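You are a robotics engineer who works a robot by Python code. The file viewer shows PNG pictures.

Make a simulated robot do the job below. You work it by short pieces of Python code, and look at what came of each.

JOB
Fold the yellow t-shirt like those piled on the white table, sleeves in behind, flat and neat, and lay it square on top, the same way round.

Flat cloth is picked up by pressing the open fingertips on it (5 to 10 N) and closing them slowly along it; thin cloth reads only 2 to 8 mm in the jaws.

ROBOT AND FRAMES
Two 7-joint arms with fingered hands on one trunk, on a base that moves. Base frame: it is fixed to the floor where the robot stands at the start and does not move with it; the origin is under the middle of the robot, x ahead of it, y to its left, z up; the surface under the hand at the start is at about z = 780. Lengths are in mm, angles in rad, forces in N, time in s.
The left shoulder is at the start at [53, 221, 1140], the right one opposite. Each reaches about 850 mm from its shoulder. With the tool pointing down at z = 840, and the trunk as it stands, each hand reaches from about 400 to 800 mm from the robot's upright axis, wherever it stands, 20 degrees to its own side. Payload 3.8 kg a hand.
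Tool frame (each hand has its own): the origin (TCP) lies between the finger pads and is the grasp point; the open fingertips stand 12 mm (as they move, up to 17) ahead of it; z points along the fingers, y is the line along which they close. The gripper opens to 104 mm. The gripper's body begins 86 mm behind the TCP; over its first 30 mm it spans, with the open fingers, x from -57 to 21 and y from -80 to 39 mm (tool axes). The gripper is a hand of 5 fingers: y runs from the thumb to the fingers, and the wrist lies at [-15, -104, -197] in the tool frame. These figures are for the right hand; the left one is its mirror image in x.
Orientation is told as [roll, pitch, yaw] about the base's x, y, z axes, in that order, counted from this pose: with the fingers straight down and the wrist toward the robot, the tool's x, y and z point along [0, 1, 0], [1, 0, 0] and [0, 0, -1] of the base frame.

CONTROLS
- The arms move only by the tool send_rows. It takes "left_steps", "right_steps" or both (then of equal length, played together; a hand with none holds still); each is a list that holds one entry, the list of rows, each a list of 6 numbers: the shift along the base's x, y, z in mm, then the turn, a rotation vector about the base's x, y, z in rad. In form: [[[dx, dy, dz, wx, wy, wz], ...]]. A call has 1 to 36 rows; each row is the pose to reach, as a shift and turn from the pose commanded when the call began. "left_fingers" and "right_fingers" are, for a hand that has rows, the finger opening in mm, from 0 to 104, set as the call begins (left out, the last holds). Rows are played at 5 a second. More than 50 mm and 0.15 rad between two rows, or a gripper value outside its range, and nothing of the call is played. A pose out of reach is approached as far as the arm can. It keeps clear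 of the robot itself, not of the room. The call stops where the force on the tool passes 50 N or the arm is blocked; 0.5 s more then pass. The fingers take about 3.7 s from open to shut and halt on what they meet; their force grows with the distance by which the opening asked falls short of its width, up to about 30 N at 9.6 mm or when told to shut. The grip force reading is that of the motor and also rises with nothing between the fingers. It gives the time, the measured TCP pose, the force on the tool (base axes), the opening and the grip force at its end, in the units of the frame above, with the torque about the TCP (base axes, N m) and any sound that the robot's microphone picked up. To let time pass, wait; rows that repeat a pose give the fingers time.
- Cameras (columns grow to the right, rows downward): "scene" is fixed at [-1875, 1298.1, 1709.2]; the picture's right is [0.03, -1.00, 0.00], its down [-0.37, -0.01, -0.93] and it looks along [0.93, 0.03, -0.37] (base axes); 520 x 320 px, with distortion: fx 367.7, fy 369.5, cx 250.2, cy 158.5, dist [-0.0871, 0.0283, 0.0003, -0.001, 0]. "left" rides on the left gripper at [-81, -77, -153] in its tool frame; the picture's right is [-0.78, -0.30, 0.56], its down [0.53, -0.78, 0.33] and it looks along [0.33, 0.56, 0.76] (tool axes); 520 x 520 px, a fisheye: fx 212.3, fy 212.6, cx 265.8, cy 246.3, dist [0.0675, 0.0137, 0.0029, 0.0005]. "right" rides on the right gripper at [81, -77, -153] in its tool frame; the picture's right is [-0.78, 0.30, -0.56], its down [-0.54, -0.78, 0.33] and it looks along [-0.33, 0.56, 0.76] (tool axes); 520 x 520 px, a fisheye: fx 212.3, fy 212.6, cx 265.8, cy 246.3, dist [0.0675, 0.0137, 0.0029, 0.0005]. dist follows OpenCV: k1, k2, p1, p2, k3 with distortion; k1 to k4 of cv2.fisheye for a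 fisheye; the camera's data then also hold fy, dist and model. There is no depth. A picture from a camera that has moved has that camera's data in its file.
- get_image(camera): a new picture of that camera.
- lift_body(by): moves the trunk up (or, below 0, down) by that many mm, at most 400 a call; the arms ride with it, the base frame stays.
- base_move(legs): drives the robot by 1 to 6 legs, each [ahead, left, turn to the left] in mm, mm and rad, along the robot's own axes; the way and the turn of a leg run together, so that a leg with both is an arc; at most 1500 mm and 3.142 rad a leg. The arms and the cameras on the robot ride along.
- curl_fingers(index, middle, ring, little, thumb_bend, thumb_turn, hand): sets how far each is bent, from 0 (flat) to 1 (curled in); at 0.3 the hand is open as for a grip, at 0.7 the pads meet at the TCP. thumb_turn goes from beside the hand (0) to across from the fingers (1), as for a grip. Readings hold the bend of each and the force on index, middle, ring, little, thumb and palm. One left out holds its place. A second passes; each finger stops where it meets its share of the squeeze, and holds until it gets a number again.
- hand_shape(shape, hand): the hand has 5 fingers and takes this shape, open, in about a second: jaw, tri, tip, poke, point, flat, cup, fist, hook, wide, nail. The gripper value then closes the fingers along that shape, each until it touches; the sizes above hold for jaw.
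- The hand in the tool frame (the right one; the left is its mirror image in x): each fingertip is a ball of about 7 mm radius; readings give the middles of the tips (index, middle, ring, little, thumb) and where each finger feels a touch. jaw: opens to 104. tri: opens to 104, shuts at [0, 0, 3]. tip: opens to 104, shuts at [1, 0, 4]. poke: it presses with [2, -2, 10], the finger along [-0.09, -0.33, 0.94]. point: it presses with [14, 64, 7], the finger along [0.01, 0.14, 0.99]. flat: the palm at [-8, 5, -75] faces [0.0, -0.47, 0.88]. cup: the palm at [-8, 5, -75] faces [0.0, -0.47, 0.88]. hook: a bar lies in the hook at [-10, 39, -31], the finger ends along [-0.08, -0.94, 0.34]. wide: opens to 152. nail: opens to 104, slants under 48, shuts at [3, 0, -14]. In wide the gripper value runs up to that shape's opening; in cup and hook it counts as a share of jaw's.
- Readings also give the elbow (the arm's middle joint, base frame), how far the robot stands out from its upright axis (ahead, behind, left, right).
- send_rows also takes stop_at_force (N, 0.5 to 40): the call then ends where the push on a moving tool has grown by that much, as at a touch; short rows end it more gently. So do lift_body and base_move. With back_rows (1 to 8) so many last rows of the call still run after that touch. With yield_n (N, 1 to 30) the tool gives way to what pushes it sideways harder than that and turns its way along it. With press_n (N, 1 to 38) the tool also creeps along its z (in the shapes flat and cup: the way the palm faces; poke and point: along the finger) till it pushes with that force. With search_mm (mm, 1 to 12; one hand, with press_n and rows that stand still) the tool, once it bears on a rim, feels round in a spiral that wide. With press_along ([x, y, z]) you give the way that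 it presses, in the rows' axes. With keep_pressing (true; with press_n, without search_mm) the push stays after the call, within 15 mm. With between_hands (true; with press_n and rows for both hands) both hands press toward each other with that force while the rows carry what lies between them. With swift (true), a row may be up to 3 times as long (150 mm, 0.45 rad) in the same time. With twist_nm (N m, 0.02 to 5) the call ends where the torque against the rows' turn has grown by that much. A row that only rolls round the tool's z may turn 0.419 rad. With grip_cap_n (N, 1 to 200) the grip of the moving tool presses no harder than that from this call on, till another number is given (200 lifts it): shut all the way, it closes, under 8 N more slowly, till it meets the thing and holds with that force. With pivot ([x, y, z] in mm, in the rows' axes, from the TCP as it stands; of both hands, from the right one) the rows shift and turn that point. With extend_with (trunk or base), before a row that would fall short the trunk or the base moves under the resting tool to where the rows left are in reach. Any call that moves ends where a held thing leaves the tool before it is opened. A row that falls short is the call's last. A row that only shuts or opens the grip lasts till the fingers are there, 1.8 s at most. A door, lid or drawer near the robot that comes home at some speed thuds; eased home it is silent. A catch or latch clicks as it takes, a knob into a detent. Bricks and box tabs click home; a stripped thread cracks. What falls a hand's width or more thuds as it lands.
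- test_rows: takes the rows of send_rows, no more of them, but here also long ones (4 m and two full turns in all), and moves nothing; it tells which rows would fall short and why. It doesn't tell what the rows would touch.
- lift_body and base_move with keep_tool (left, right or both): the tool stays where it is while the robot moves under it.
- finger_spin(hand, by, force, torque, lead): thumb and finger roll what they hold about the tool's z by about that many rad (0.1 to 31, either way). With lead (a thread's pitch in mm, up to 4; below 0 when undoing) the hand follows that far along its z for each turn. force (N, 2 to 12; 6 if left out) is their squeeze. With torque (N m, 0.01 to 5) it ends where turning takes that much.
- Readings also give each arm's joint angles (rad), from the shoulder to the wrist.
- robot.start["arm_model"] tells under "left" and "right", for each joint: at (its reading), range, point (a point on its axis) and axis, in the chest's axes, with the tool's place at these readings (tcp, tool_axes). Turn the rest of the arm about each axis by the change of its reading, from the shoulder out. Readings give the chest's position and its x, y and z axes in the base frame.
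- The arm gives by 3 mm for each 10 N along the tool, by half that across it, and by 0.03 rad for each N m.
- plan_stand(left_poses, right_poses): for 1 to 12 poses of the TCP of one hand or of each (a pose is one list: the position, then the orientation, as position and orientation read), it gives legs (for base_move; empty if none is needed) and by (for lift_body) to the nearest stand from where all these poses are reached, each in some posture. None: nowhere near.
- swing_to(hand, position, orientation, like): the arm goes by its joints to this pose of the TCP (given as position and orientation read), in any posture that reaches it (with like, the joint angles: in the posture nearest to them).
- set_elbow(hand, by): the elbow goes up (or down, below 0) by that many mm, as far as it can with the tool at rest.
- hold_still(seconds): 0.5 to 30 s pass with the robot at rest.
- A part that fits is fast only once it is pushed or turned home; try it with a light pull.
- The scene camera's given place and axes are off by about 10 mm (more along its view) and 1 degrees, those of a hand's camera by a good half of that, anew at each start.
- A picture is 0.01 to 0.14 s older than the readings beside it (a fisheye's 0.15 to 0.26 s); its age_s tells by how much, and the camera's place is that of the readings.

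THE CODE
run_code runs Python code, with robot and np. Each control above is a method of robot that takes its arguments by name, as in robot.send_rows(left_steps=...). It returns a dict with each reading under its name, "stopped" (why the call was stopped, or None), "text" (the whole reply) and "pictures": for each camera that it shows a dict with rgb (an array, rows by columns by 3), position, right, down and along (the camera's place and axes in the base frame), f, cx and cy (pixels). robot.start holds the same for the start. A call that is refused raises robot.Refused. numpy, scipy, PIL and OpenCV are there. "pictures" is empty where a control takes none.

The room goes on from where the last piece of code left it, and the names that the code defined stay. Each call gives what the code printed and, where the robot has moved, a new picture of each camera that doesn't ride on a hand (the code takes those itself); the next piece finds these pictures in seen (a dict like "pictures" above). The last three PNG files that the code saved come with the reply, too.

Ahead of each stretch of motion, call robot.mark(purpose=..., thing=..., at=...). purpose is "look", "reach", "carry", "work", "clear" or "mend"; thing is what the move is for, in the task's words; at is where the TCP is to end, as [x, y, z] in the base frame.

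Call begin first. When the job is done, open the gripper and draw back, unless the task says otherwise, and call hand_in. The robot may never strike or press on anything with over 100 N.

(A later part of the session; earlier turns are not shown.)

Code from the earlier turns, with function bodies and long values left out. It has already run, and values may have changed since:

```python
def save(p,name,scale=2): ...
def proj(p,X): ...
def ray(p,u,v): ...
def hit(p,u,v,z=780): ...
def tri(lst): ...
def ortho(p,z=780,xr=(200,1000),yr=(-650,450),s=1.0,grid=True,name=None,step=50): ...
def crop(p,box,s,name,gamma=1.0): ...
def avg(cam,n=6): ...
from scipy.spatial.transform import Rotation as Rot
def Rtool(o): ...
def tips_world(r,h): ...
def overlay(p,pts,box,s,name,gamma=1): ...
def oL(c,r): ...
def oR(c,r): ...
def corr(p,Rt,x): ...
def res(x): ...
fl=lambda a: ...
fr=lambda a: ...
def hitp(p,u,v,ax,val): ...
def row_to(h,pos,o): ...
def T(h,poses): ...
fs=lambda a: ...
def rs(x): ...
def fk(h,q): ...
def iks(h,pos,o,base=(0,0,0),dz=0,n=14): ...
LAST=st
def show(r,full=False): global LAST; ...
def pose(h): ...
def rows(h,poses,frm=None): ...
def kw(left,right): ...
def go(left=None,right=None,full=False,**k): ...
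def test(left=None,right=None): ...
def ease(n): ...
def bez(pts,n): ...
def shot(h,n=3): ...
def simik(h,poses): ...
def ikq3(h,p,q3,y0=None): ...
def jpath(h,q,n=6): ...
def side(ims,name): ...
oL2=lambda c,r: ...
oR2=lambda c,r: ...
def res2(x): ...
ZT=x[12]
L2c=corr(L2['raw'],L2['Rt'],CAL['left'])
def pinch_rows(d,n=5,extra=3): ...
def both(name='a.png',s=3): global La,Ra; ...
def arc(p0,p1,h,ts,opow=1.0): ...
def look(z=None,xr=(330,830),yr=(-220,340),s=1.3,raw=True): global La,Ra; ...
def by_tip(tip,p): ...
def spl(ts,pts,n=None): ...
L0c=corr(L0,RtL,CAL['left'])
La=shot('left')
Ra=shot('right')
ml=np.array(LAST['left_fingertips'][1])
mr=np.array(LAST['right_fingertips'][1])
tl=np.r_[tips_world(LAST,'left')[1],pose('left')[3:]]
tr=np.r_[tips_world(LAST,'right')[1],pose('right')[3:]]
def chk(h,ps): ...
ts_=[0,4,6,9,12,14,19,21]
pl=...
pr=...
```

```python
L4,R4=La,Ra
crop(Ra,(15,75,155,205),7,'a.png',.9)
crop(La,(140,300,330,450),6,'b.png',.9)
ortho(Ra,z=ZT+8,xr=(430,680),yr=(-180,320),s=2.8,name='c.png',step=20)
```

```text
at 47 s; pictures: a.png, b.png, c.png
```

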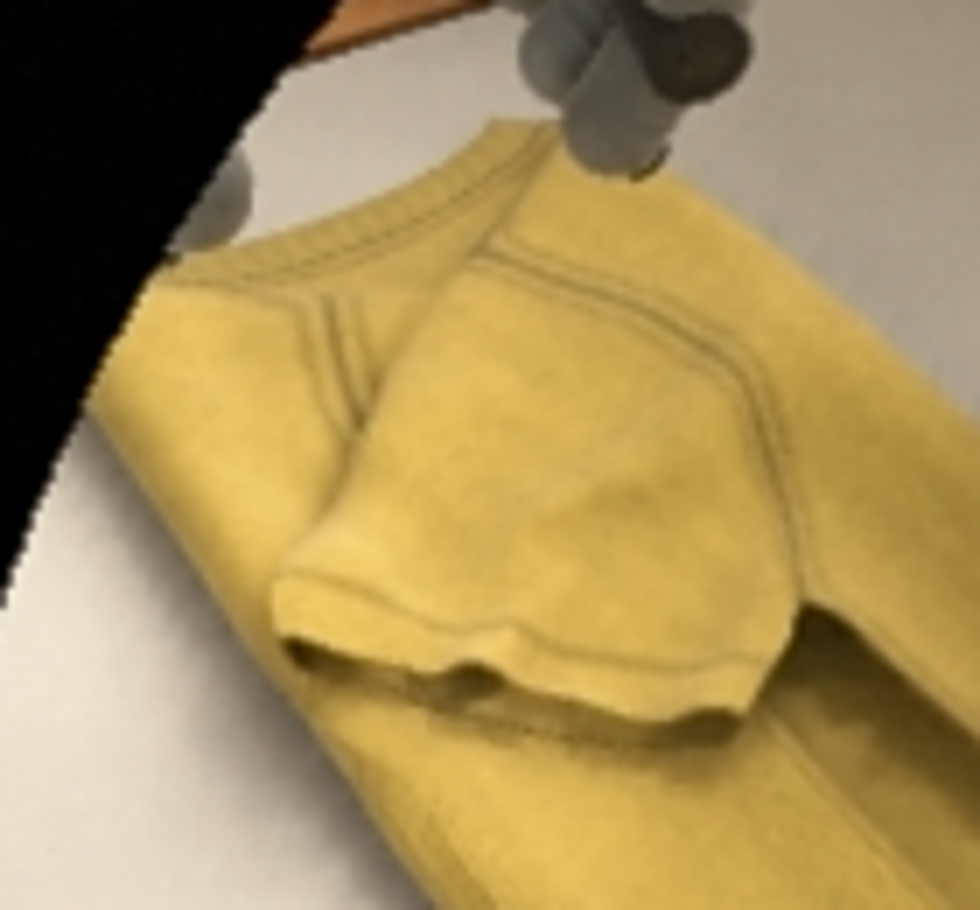

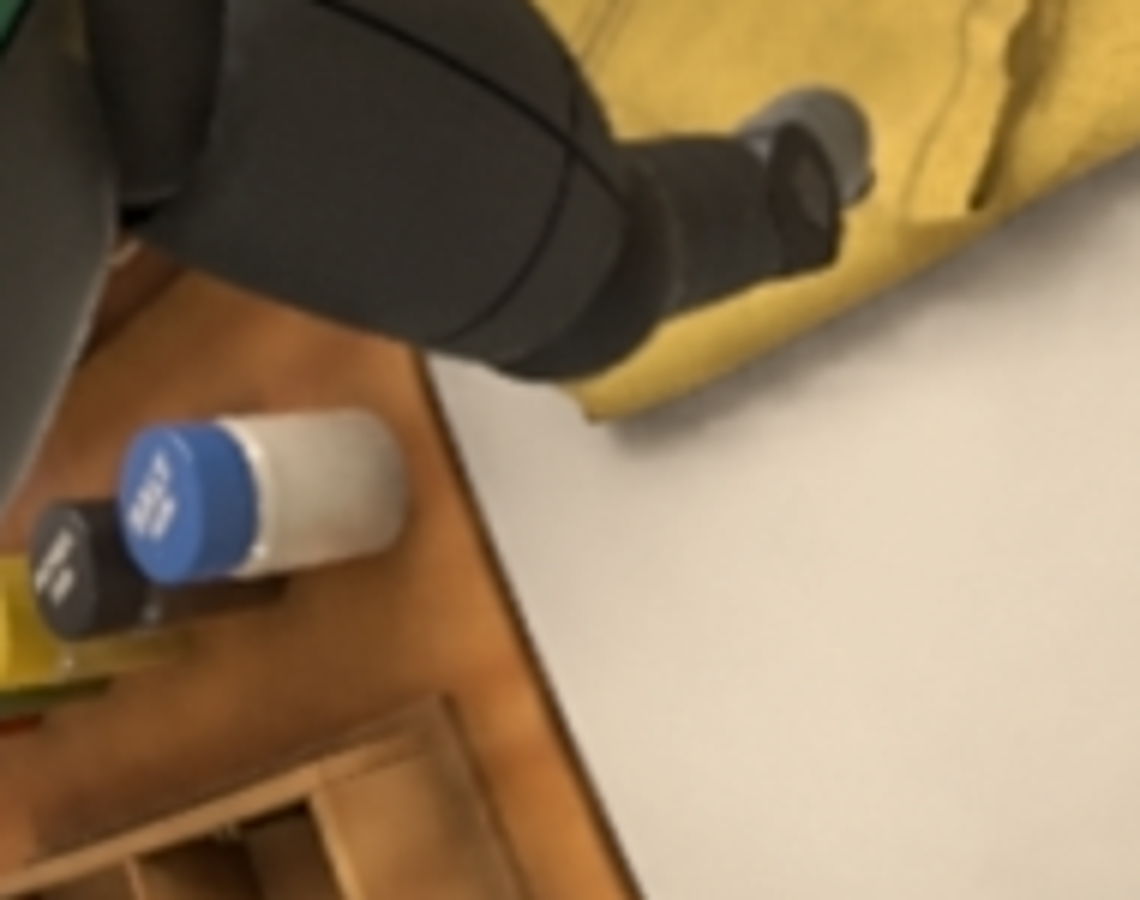

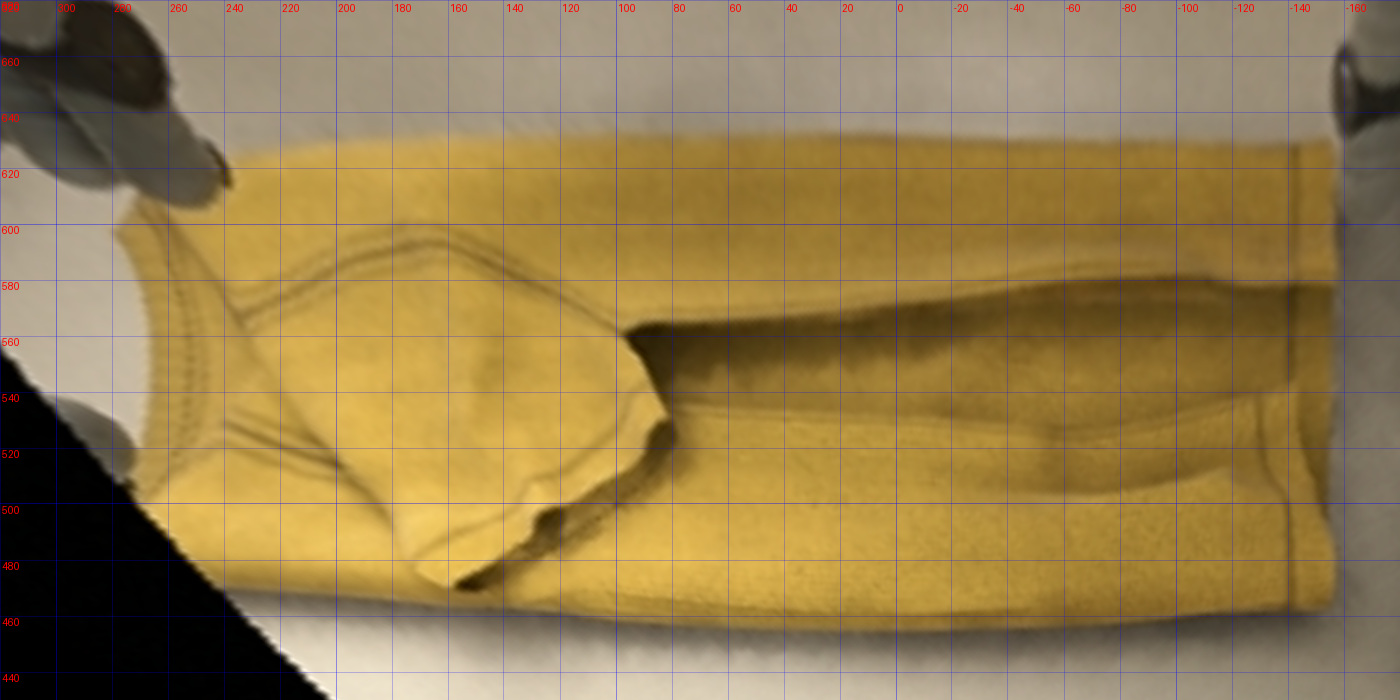

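```python
print('salt top',tri([(L4,166.2,382.8),(L0c,253.3,312)]))
print('box bottom near',tri([(L2c,447/2,345/2),(L0c,536/2,540/2)]),'top near',tri([(L2c,385/2,305/2),(L0c,180+272/4,190+268/4)]),'top far',tri([(L2c,421/2,200/2),(L0c,180+197/4,190+38/4)]))
f6=lambda a:np.array(a)/6+[140,300]-.5
print('tray corner',tri([(L4,*f6((440,697))),(L0c,565/2,745/2)]))
print('near shoulder',hit(L4,*f6((598,420)),790))
print('cuff corner',tri([(L4,643/2,541/2),(R4,15+748/7,75+715/7)]),'hem far flap corner',tri([(L4,819/2,293/2),(R4,507/2,523/2)]),'near flap corner',tri([(L4,848/2,328/2),(R4,470/2,545/2)]),'near fold corner',tri([(L4,945/2,377/2),(R4,431/2,641/2)]))
def scan(h,p,q3s=(-1.6,-1.2,-.8,-.5,-.3,-.1,.1,.3,.6)):
    print(h,p)
    for q3 in q3s:
        q,c,e=ikq3(h,p,q3)
        if c<1e-5:print('    ',q.round(2),e)
scan('right',[478,-135,790,0,0,1.57]);scan('right',[478,-135,790,0,0,1.2]);scan('right',[490,240,815,0,0,1.57]);scan('right',[490,240,815,0,.3,1.3])
scan('left',[600,-135,792,0,0,-1.57]);scan('left',[600,-135,792,0,0,-1.3]);scan('left',[600,240,815,0,0,-1.57])
```

```text
salt top (array([509.86 , 385.645, 855.689]), [2.4, 2.4])
box bottom near (array([619.621, 364.341, 769.79 ]), [3.0, 3.0]) top near (array([616.417, 360.623, 858.28 ]), [4.5, 4.5]) top far (array([804.423, 362.169, 860.776]), [3.1, 3.1])
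tray corner (array([411.7  , 415.988, 762.024]), [27.9, 27.9])
near shoulder [483.443 273.848 790.   ]
cuff corner (array([522.62 ,  69.932, 804.799]), [0.5, 0.5]) hem far flap corner (array([ 566.211, -150.742,  806.728]), [0.3, 0.3]) near flap corner (array([ 530.392, -136.452,  807.643]), [0.9, 0.9]) near fold corner (array([ 462.291, -154.31 ,  794.693]), [1.4, 1.4])
right [478, -135, 790, 0, 0, 1.57]
     [ 1.4   1.01 -1.6   1.7   1.96 -0.93 -1.12] [ 238. -426. 1082.]
     [ 1.09  0.98 -1.2   1.7   1.77 -1.08 -1.07] [ 223. -421. 1038.]
     [ 0.79  0.87 -0.8   1.7   1.58 -1.27 -1.05] [ 207. -403.  987.]
     [ 0.61  0.69 -0.5   1.7   1.38 -1.46 -1.07] [ 194. -370.  941.]
     [ 0.52  0.52 -0.3   1.7   1.22 -1.63 -1.11] [ 186. -331.  909.]
     [ 0.47  0.29 -0.1   1.7   1.   -1.81 -1.21] [ 183. -275.  882.]
     [ 0.47  0.04  0.1   1.7   0.72 -1.98 -1.36] [ 186. -208.  872.]
right [478, -135, 790, 0, 0, 1.2]
     [ 1.37  1.11 -1.6   1.86  1.68 -0.72 -0.61] [ 215. -442. 1085.]
     [ 1.03  1.08 -1.2   1.86  1.55 -0.86 -0.6 ] [ 200. -439. 1045.]
     [ 0.71  0.97 -0.8   1.86  1.41 -1.04 -0.62] [ 182. -423.  997.]
     [ 0.51  0.8  -0.5   1.86  1.27 -1.23 -0.67] [ 167. -394.  949.]
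     [ 0.4   0.61 -0.3   1.86  1.12 -1.4  -0.74] [ 156. -354.  910.]
     [ 0.34  0.35 -0.1   1.86  0.93 -1.6  -0.86] [ 149. -291.  875.]
     [ 0.34  0.04  0.1   1.86  0.66 -1.8  -1.06] [ 152. -209.  859.]
     [ 0.4  -0.25  0.3   1.86  0.35 -1.93 -1.31] [ 166. -130.  871.]
right [490, 240, 815, 0, 0, 1.57]
     [ 1.46 -0.05 -1.6   1.08  1.67 -0.86 -0.56] [ 347. -149. 1063.]
     [ 1.19 -0.1  -1.2   1.08  1.25 -1.1  -0.59] [ 321. -138. 1004.]
     [ 0.95 -0.25 -0.8   1.08  0.84 -1.31 -0.72] [ 281. -101.  962.]
right [490, 240, 815, 0, 0.3, 1.3]
     [ 1.5  -0.27 -1.6   0.87  1.44 -1.11 -0.17] [ 334.  -89. 1078.]
     [ 1.26 -0.3  -1.2   0.87  0.99 -1.3  -0.24] [ 314.  -80. 1030.]
left [600, -135, 792, 0, 0, -1.57]
left [600, -135, 792, 0, 0, -1.3]
     [ 1.45 -0.15 -1.6   0.61  1.82 -0.82 -0.72] [ 340.  175. 1063.]
     [ 1.31 -0.18 -1.2   0.61  1.39 -0.95 -0.71] [ 330.  170. 1036.]
     [ 1.19 -0.25 -0.8   0.61  0.99 -1.07 -0.77] [ 316.  155. 1016.]
     [ 1.12 -0.34 -0.5   0.61  0.7  -1.14 -0.84] [ 304.  138. 1008.]
     [ 1.08 -0.4  -0.3   0.62  0.51 -1.18 -0.9 ] [ 297.  126. 1005.]
left [600, 240, 815, 0, 0, -1.57]
     [ 1.51  0.7  -1.6   1.01  2.18 -1.2  -1.46] [ 302.  414. 1088.]
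     [ 1.3   0.68 -1.2   1.01  1.88 -1.33 -1.39] [ 294.  409. 1050.]
     [ 1.12  0.58 -0.8   1.01  1.57 -1.48 -1.37] [ 289.  391. 1013.]
     [ 1.02  0.46 -0.5   1.01  1.32 -1.61 -1.38] [287. 367. 988.]
     [ 0.98  0.37 -0.3   1.01  1.13 -1.7  -1.42] [288. 345. 974.]
     [ 0.95  0.25 -0.1   1.01  0.92 -1.79 -1.47] [290. 319. 964.]
     [ 0.95  0.14  0.1   1.01  0.69 -1.87 -1.55] [294. 291. 960.]
     [ 0.98  0.02  0.3   1.01  0.45 -1.92 -1.64] [300. 263. 963.]
     [ 1.05 -0.14  0.6   1.01  0.09 -1.97 -1.8 ] [310. 225. 978.]
at 47 s; pictures: none, as the robot has not moved
```

```python
gl=np.array([599,-130,800,0,0,-1.33]);gr=np.array([484,-128,798,0,0,1.5])
pl=bez([pose('left'),[560,-40,930,0,0,-.8],gl+[0,0,90,0,0,0],gl+[0,0,45,0,0,0]],13)
pr=bez([pose('right'),gr+[0,0,90,0,0,-.3],gr+[0,0,45,0,0,0]],13)
chk('left',pl);chk('right',pr)
A1l=np.array([603,228,826,0,-.3,-1.65]);A1r=np.array([488,228,824,0,.3,1.5])
ts=np.linspace(0,1,23)[1:]
al=arc(gl+[0,10,-7,0,0,0],A1l,145,ts);ar=arc(gr+[0,10,-7,0,0,0],A1r,145,ts)
test(pl[1::2]+[gl-[0,0,7,0,0,0]]+al,pr[1::2]+[gr-[0,0,7,0,0,0]]+ar)
for o in simik('right',pr+[gr]+ar)[1::3]:print(*o)
for o in simik('left',pl+[gl]+al)[1::3]:print(*o)
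```

```text
left max step [33.15   0.141]
right max step [6.987 0.144]
every row is in reach
[ 0.5   0.55 -0.26  2.18  0.65 -1.62  0.21] [ 180. -341.  912.]
[ 0.51  0.6  -0.24  2.08  0.96 -1.54 -0.21] [ 180. -353.  920.]
[ 0.56  0.61 -0.28  1.93  1.18 -1.56 -0.6 ] [ 191. -354.  927.]
[ 0.6   0.6  -0.33  1.82  1.27 -1.6  -0.85] [ 201. -350.  930.]
[ 0.55  0.58 -0.37  1.72  1.25 -1.54 -1.01] [ 191. -344.  920.]
[ 0.68  0.52 -0.43  1.79  1.22 -1.64 -0.82] [ 223. -328.  930.]
[ 0.84  0.41 -0.51  1.8   1.18 -1.74 -0.65] [ 262. -298.  946.]
[ 0.99  0.27 -0.61  1.74  1.13 -1.79 -0.52] [ 297. -255.  967.]
[ 1.1   0.11 -0.71  1.61  1.05 -1.78 -0.45] [ 317. -207.  987.]
[ 1.15 -0.04 -0.81  1.43  0.98 -1.72 -0.42] [ 323. -162. 1000.]
[ 1.17 -0.17 -0.9   1.22  0.91 -1.61 -0.44] [ 319. -122. 1007.]
[ 1.17 -0.29 -0.97  0.99  0.86 -1.48 -0.49] [ 308.  -87. 1010.]
[ 1.28  0.66 -1.15  2.04  0.83 -1.42  0.85] [ 295.  406. 1046.]
[ 1.34  0.4  -1.19  1.66  1.01 -1.2   0.37] [ 330.  338. 1047.]
[ 1.38  0.12 -1.2   1.17  1.26 -1.09 -0.22] [ 346.  255. 1051.]
[ 1.38 -0.07 -1.18  0.83  1.38 -1.06 -0.57] [ 343.  200. 1053.]
[ 1.31 -0.15 -1.19  0.65  1.39 -0.98 -0.73] [ 332.  177. 1037.]
[ 1.33  0.05 -1.14  0.94  1.43 -1.08 -0.68] [ 342.  236. 1040.]
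[ 1.36  0.2  -1.07  1.1   1.51 -1.18 -0.7 ] [ 344.  281. 1050.]
[ 1.36  0.34 -0.99  1.2   1.61 -1.28 -0.78] [ 337.  323. 1055.]
[ 1.33  0.47 -0.92  1.22  1.71 -1.36 -0.92] [ 324.  359. 1053.]
[ 1.28  0.56 -0.86  1.18  1.79 -1.42 -1.1 ] [ 309.  384. 1046.]
[ 1.22  0.59 -0.83  1.05  1.85 -1.48 -1.31] [ 298.  394. 1035.]
[ 1.19  0.56 -0.82  0.83  1.88 -1.54 -1.55] [ 299.  384. 1025.]
at 47 s; pictures: scene
```

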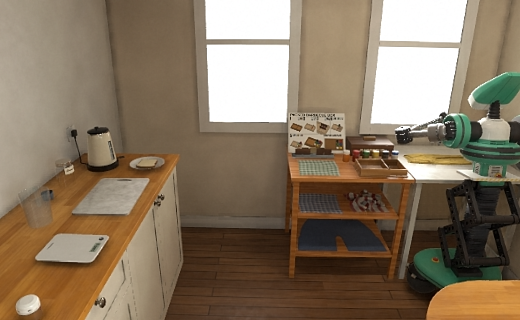

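```python
robot.mark(purpose='reach',thing='yellow t-shirt, hem corners',at=list(gl[:3]))
r=go(pl,pr,left_fingers=30,right_fingers=30)
look(z=ZT+8,xr=(380,760))
```

```text
t 50.3 stopped None base [10.7, 28.2, -0.001] out [650.0, 390.0, 340.0, 450.0] chest [27.7, 26.7, 1145.2] [0.9888, 0.0018, -0.1494]
left [598.3, -130.0, 844.6] [-0.002, 0.007, -1.328] F [-0.9, -0.1, 0.2] w 30.6 gf 0.1 ff [0.1, 0.0, 0.1, 0.0, 0.0, 0.0] 
    q [1.41, -0.091, -1.283, 0.77, 1.484, -1.014, -0.616] elbow [343.9, 194.0, 1059.0]
right [484.7, -127.6, 843.2] [0.0, 0.002, 1.501] F [-1.5, -1.6, 0.8] w 29.4 gf 0.1 ff [0.1, 0.1, 0.0, 0.1, 0.0, 0.0] 
    q [0.616, 0.59, -0.353, 1.778, 1.295, -1.616, -0.925] elbow [204.0, -348.0, 929.9]
at 50 s; pictures: scene, a.png, b.png, c.png
```

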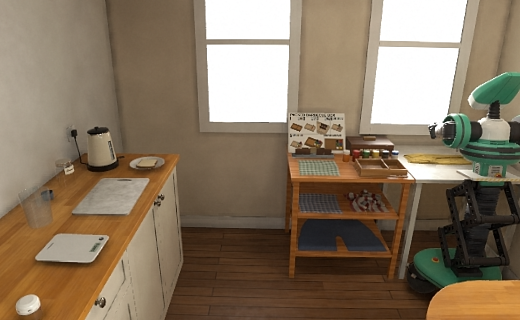

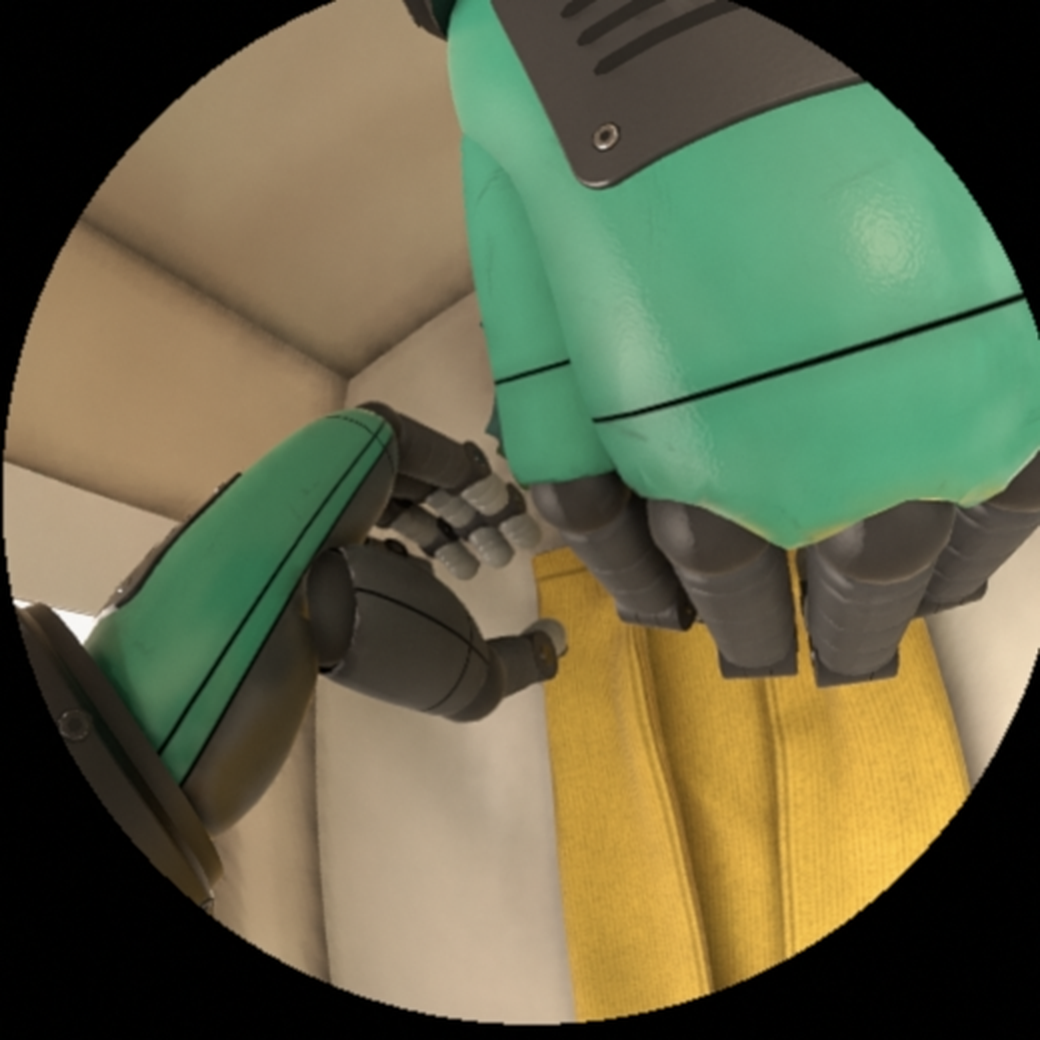

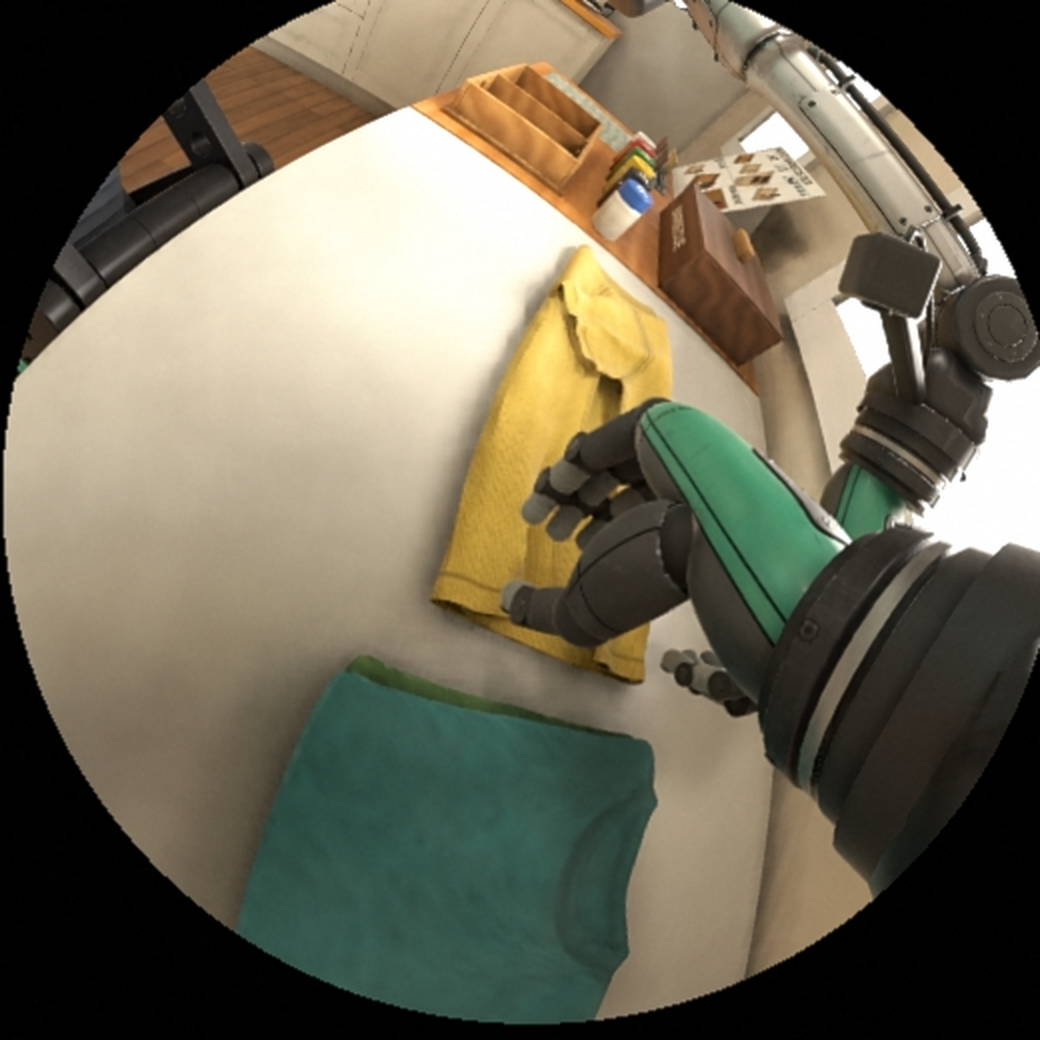

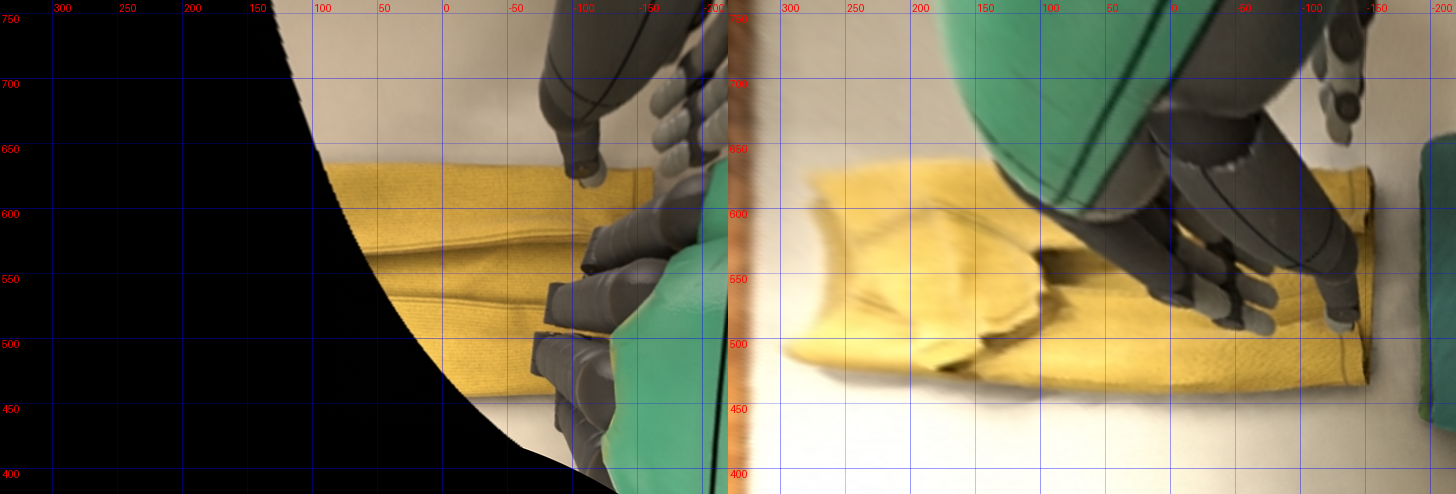

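```python
gl=np.array([599,-131,800,0,0,-1.33]);gr=np.array([485,-126,798,0,0,1.5])
robot.mark(purpose='reach',thing='yellow t-shirt, hem corners',at=[599,-131,794])
r=go(bez([pose('left'),gl],5),bez([pose('right'),gr],5))
z=[[[0.]*6]*5]
r=show(robot.send_rows(left_steps=z,right_steps=z,press_n=8))
both('a.png')
```

```text
t 51.8 stopped None base [10.7, 28.2, -0.001] out [660.0, 390.0, 340.0, 450.0] chest [27.5, 26.8, 1145.1] [0.9888, 0.0018, -0.1494]
left [599.3, -131.4, 800.0] [-0.005, -0.002, -1.328] F [-0.7, -0.2, 0.4] w 30.6 gf 0.1 ff [0.0, 0.0, 0.0, 0.0, 0.1, 0.0] 
    q [1.393, -0.134, -1.405, 0.644, 1.628, -0.908, -0.723] elbow [338.9, 181.0, 1051.9]
right [484.8, -125.7, 797.7] [0.0, 0.002, 1.499] F [-1.3, -1.9, 1.0] w 29.4 gf 0.0 ff [0.0, 0.0, 0.0, 0.1, 0.0, 0.1] 
    q [0.559, 0.576, -0.38, 1.719, 1.253, -1.538, -1.002] elbow [193.1, -344.0, 920.0]
t 53.3 stopped None base [10.7, 28.2, -0.001] out [650.0, 390.0, 340.0, 450.0] chest [26.4, 27.3, 1145.3] [0.989, 0.0018, -0.148]
left [599.0, -132.2, 796.1] [-0.004, -0.007, -1.327] F [-0.1, 0.7, 8.8] w 27.8 gf 0.0 ff [0.1, 0.1, 0.0, 0.0, 0.1, 0.1] 
    q [1.384, -0.145, -1.4, 0.623, 1.628, -0.901, -0.738] elbow [337.0, 178.1, 1050.0]
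right [484.4, -125.7, 791.5] [-0.003, 0.0, 1.499] F [-0.8, -1.6, 6.8] w 30.6 gf 0.0 ff [0.0, 0.0, 0.1, 0.0, 0.1, 0.1] 
    q [0.548, 0.576, -0.382, 1.71, 1.25, -1.522, -1.018] elbow [190.0, -343.8, 918.9]
at 53 s; pictures: scene, a.png
```

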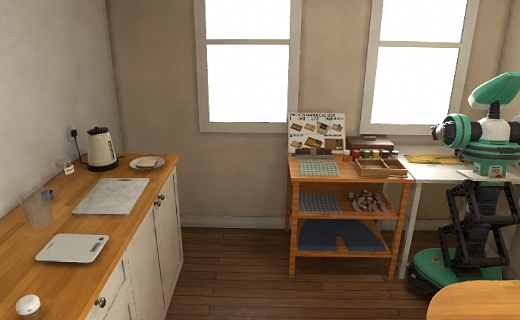

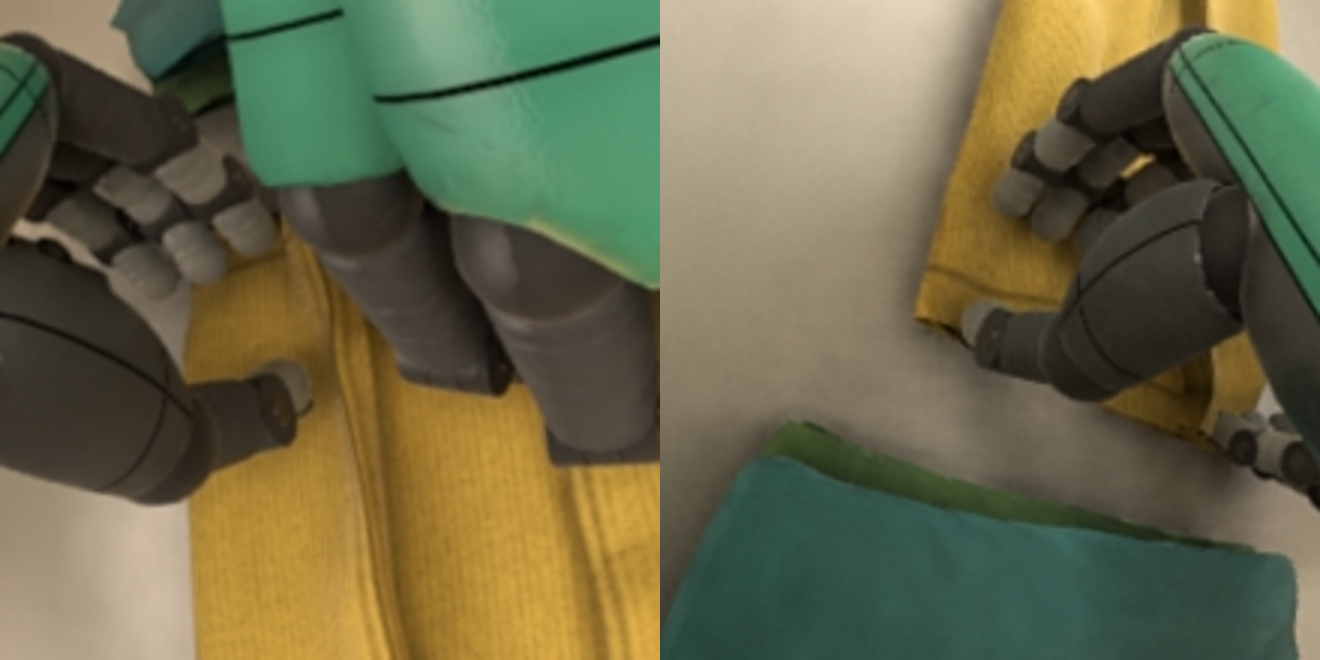

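```python
robot.mark(purpose='work',thing='yellow t-shirt, pinch hem corners',at=[597,-121,796])
r=show(robot.send_rows(left_steps=pinch_rows([-2.5,11],5,3),right_steps=pinch_rows([1,12],5,3),press_n=8,left_fingers=0,right_fingers=0))
both('c.png')
A0l=pose('left').copy();A0r=pose('right').copy()
A1l=np.array([600,226,828,0,-.3,-1.65]);A1r=np.array([489,226,824,0,.3,1.55])
ts=np.linspace(0,1,23)[1:]
al=arc(A0l,A1l,145,ts);ar=arc(A0r,A1r,145,ts)
robot.mark(purpose='work',thing='yellow t-shirt, fold hem up to the shoulders',at=list(A1l[:3]))
r=go(al[:5],ar[:5])
La=shot('left');Ra=shot('right');save(La,'a.png');save(Ra,'b.png')
```

```text
t 55.7 stopped None base [10.7, 28.2, -0.001] out [650.0, 390.0, 340.0, 440.0] chest [26.5, 27.0, 1145.2] [0.989, 0.0018, -0.1482]
left [596.0, -120.9, 796.8] [0.003, -0.009, -1.33] F [-17.0, 32.3, 16.4] w 0.0 gf 30.0 ff [0.1, 0.1, 0.1, 0.1, 0.1, 0.0] 
    q [1.377, -0.07, -1.408, 0.738, 1.604, -0.895, -0.693] elbow [341.0, 199.0, 1046.0]
right [485.0, -113.8, 792.3] [-0.003, 0.002, 1.501] F [-1.4, -2.9, 7.4] w 0.0 gf 29.7 ff [0.1, 0.0, 0.0, 0.1, 0.0, 0.1] 
    q [0.562, 0.555, -0.403, 1.712, 1.23, -1.518, -0.995] elbow [194.2, -337.8, 917.0]
t 57.7 stopped None base [10.7, 28.3, -0.001] out [650.0, 390.0, 340.0, 410.0] chest [27.5, 27.4, 1144.9] [0.9888, 0.0016, -0.1493]
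left [596.9, -62.9, 892.6] [0.0, -0.072, -1.405] F [-0.8, 0.1, 0.1] w 0.0 gf 29.9 ff [0.0, 0.0, 0.0, 0.0, 0.1, 0.0] 
    q [1.503, 0.213, -1.382, 1.08, 1.745, -1.002, -0.684] elbow [352.0, 282.1, 1082.1]
right [485.9, -57.5, 889.0] [0.002, 0.07, 1.508] F [-1.4, -1.5, 0.4] w 0.0 gf 30.4 ff [0.0, 0.0, 0.0, 0.1, 0.1, 0.1] 
    q [0.799, 0.45, -0.494, 1.799, 1.196, -1.705, -0.71] elbow [251.0, -308.1, 941.0]
at 58 s; pictures: scene, c.png, a.png, b.png
```

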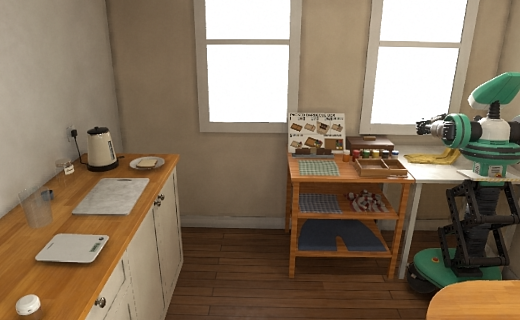

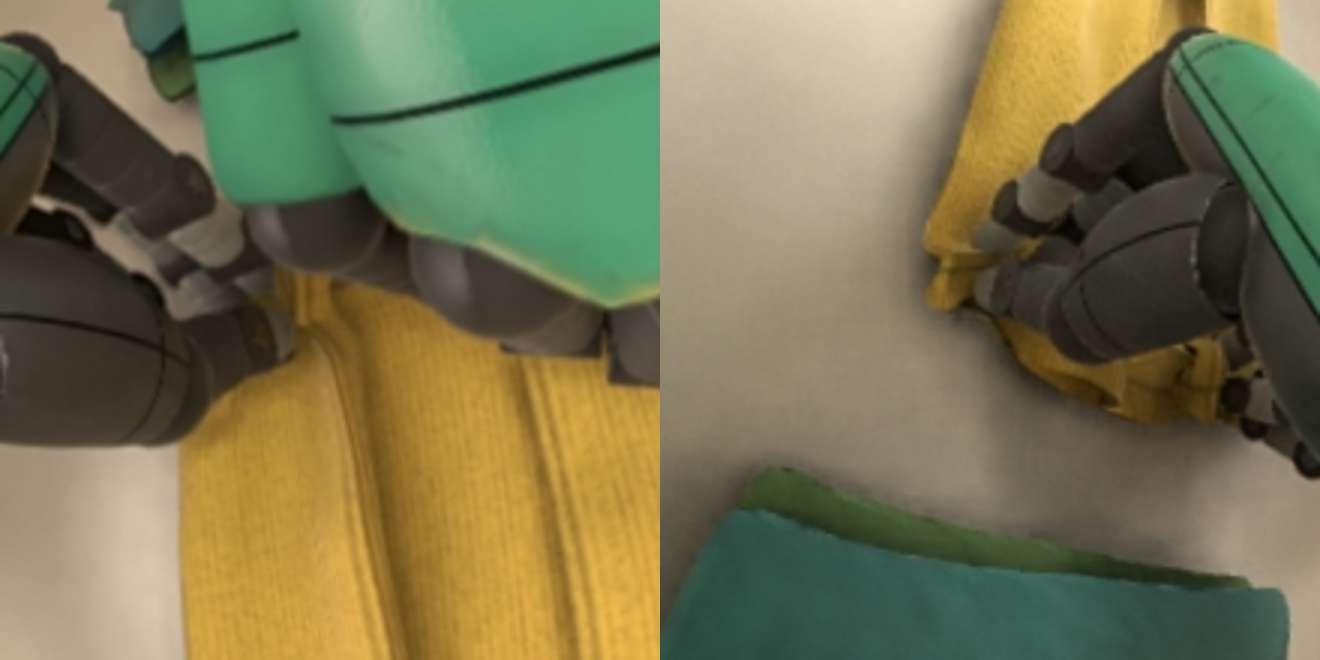

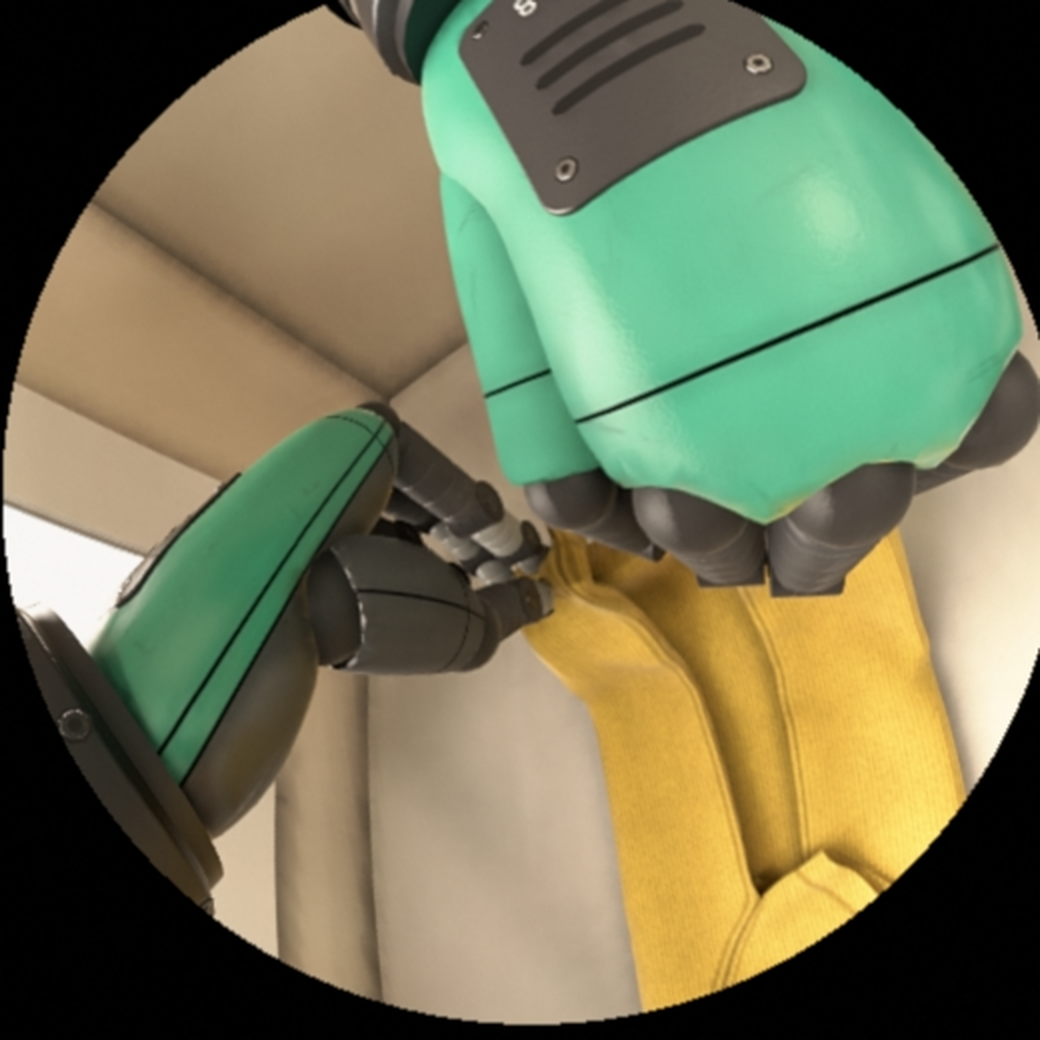

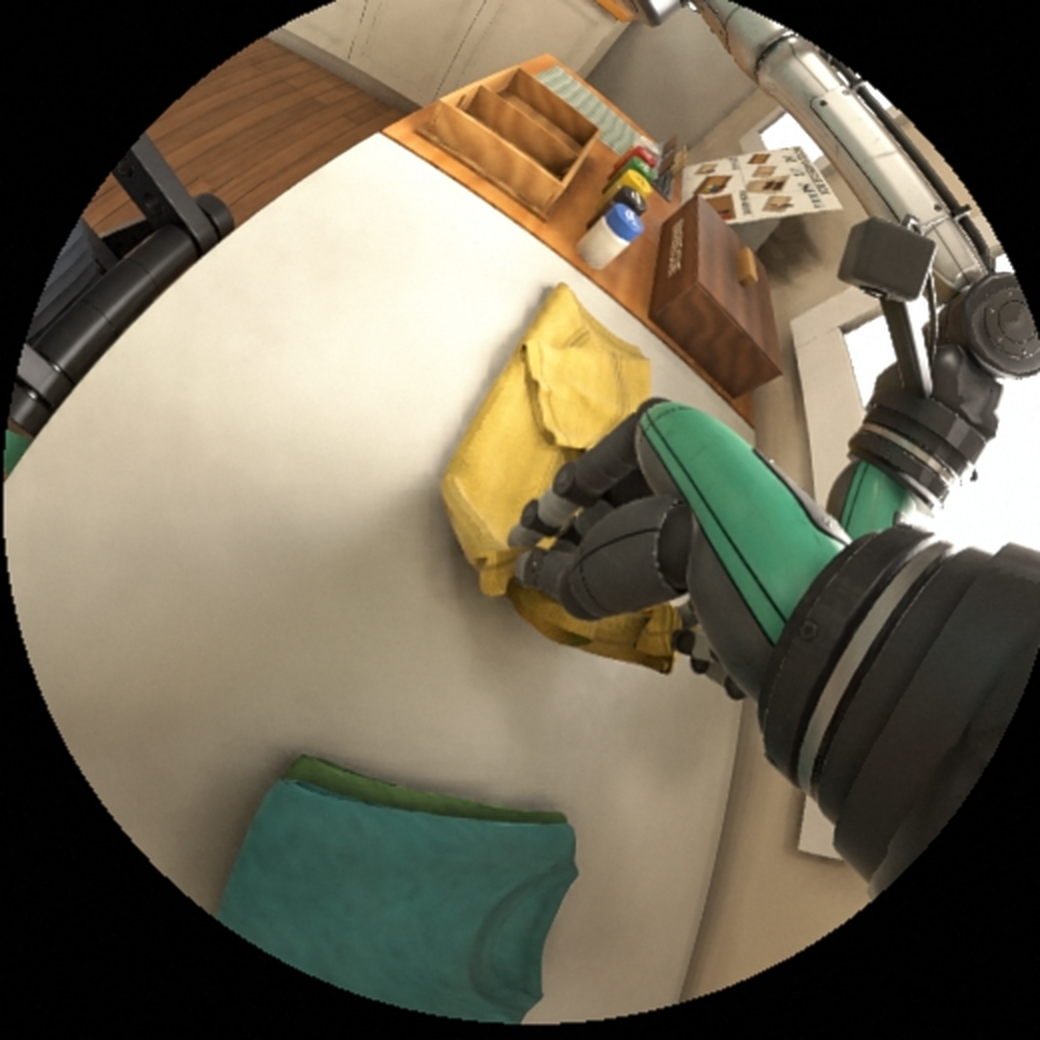

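```python
crop(Ra,(210,230,360,350),7,'a.png',.7)
crop(La,(230,240,380,390),6,'b.png',.7)
S=avg('scene',4);crop(S,(390,110,480,190),10,'c.png')
print(LAST['left_fingertips'],LAST['right_fingertips'])
```

```text
[[-7.0, 6.9, 5.8], [11.7, 6.0, 3.8], [26.5, 0.4, -0.4], [42.8, 2.2, -11.6], [-0.1, -5.5, 2.4]] [[7.1, 4.2, 3.9], [-13.1, 1.1, 2.7], [-27.6, -0.6, 0.0], [-43.2, 2.6, -12.3], [-0.4, -7.6, 2.5]]
at 58 s; pictures: a.png, b.png, c.png
```

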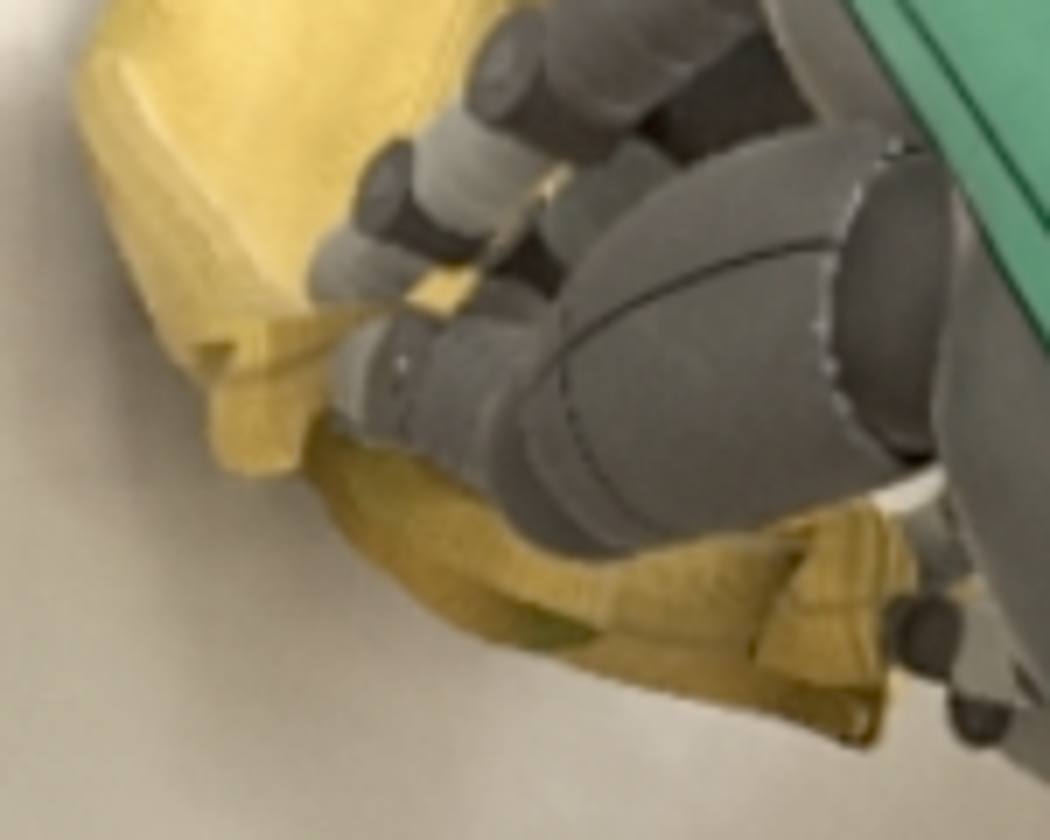

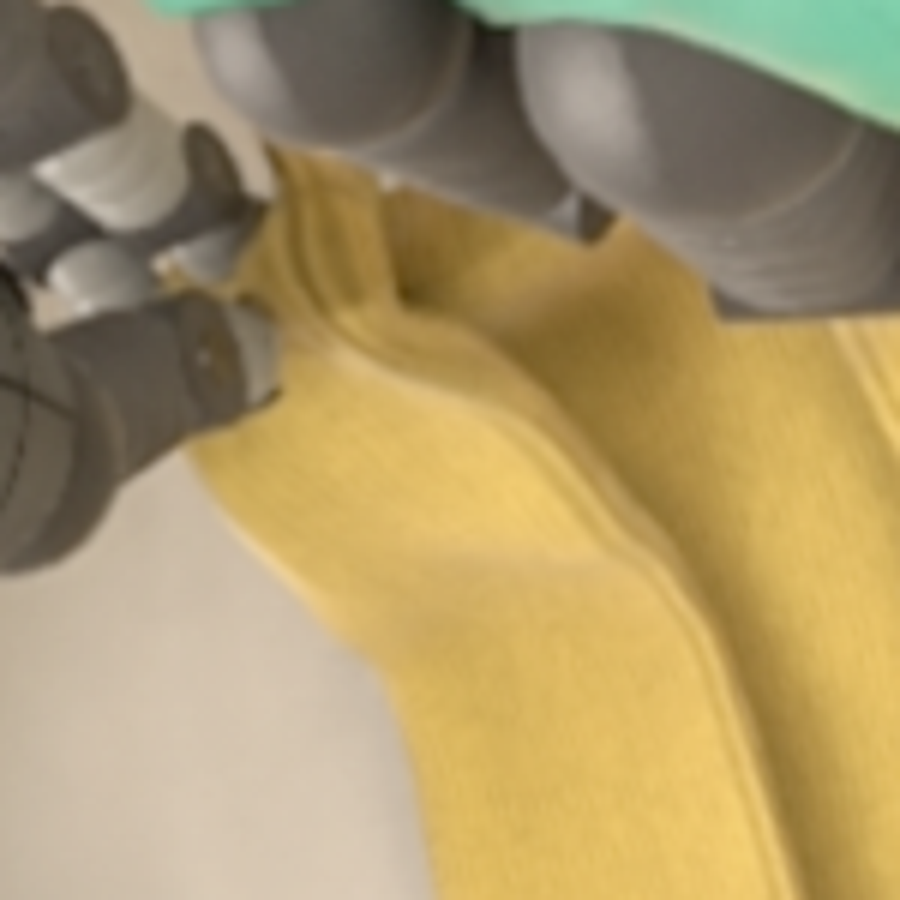

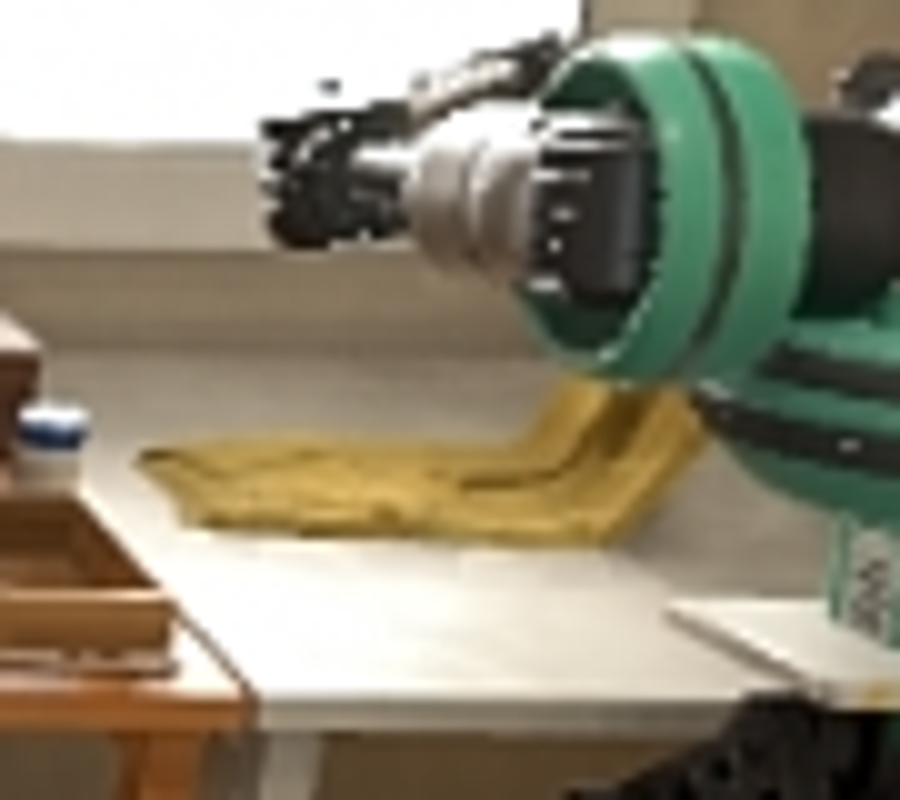

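```python
A1l=np.array([600,222,828,0,-.3,-1.65]);A1r=np.array([489,222,824,0,.3,1.55])
al=arc(A0l,A1l,145,ts);ar=arc(A0r,A1r,145,ts)
test(al[5:],ar[5:])
r=go(al[5:],ar[5:])
look(z=ZT+15,xr=(380,760),yr=(-60,400))
```

```text
every row is in reach
t 62.2 stopped None base [10.7, 28.2, -0.001] out [650.0, 390.0, 430.0, 320.0] chest [27.6, 26.9, 1145.0] [0.9888, 0.0018, -0.1493]
left [599.6, 222.0, 827.4] [0.0, -0.299, -1.651] F [-0.9, -0.1, 0.1] w 0.0 gf 30.5 ff [0.0, 0.0, 0.0, 0.0, 0.0, 0.1] 
    q [1.267, 0.6, -1.112, 0.787, 2.129, -1.457, -1.651] elbow [302.2, 391.0, 1039.0]
right [489.4, 220.9, 824.0] [-0.005, 0.297, 1.552] F [-1.3, -1.4, 0.7] w 0.0 gf 30.2 ff [0.0, 0.0, 0.0, 0.1, 0.0, 0.1] 
    q [1.431, -0.206, -1.454, 0.932, 1.386, -1.222, -0.456] elbow [335.9, -105.1, 1063.2]
at 62 s; pictures: scene, a.png, b.png, c.png
```

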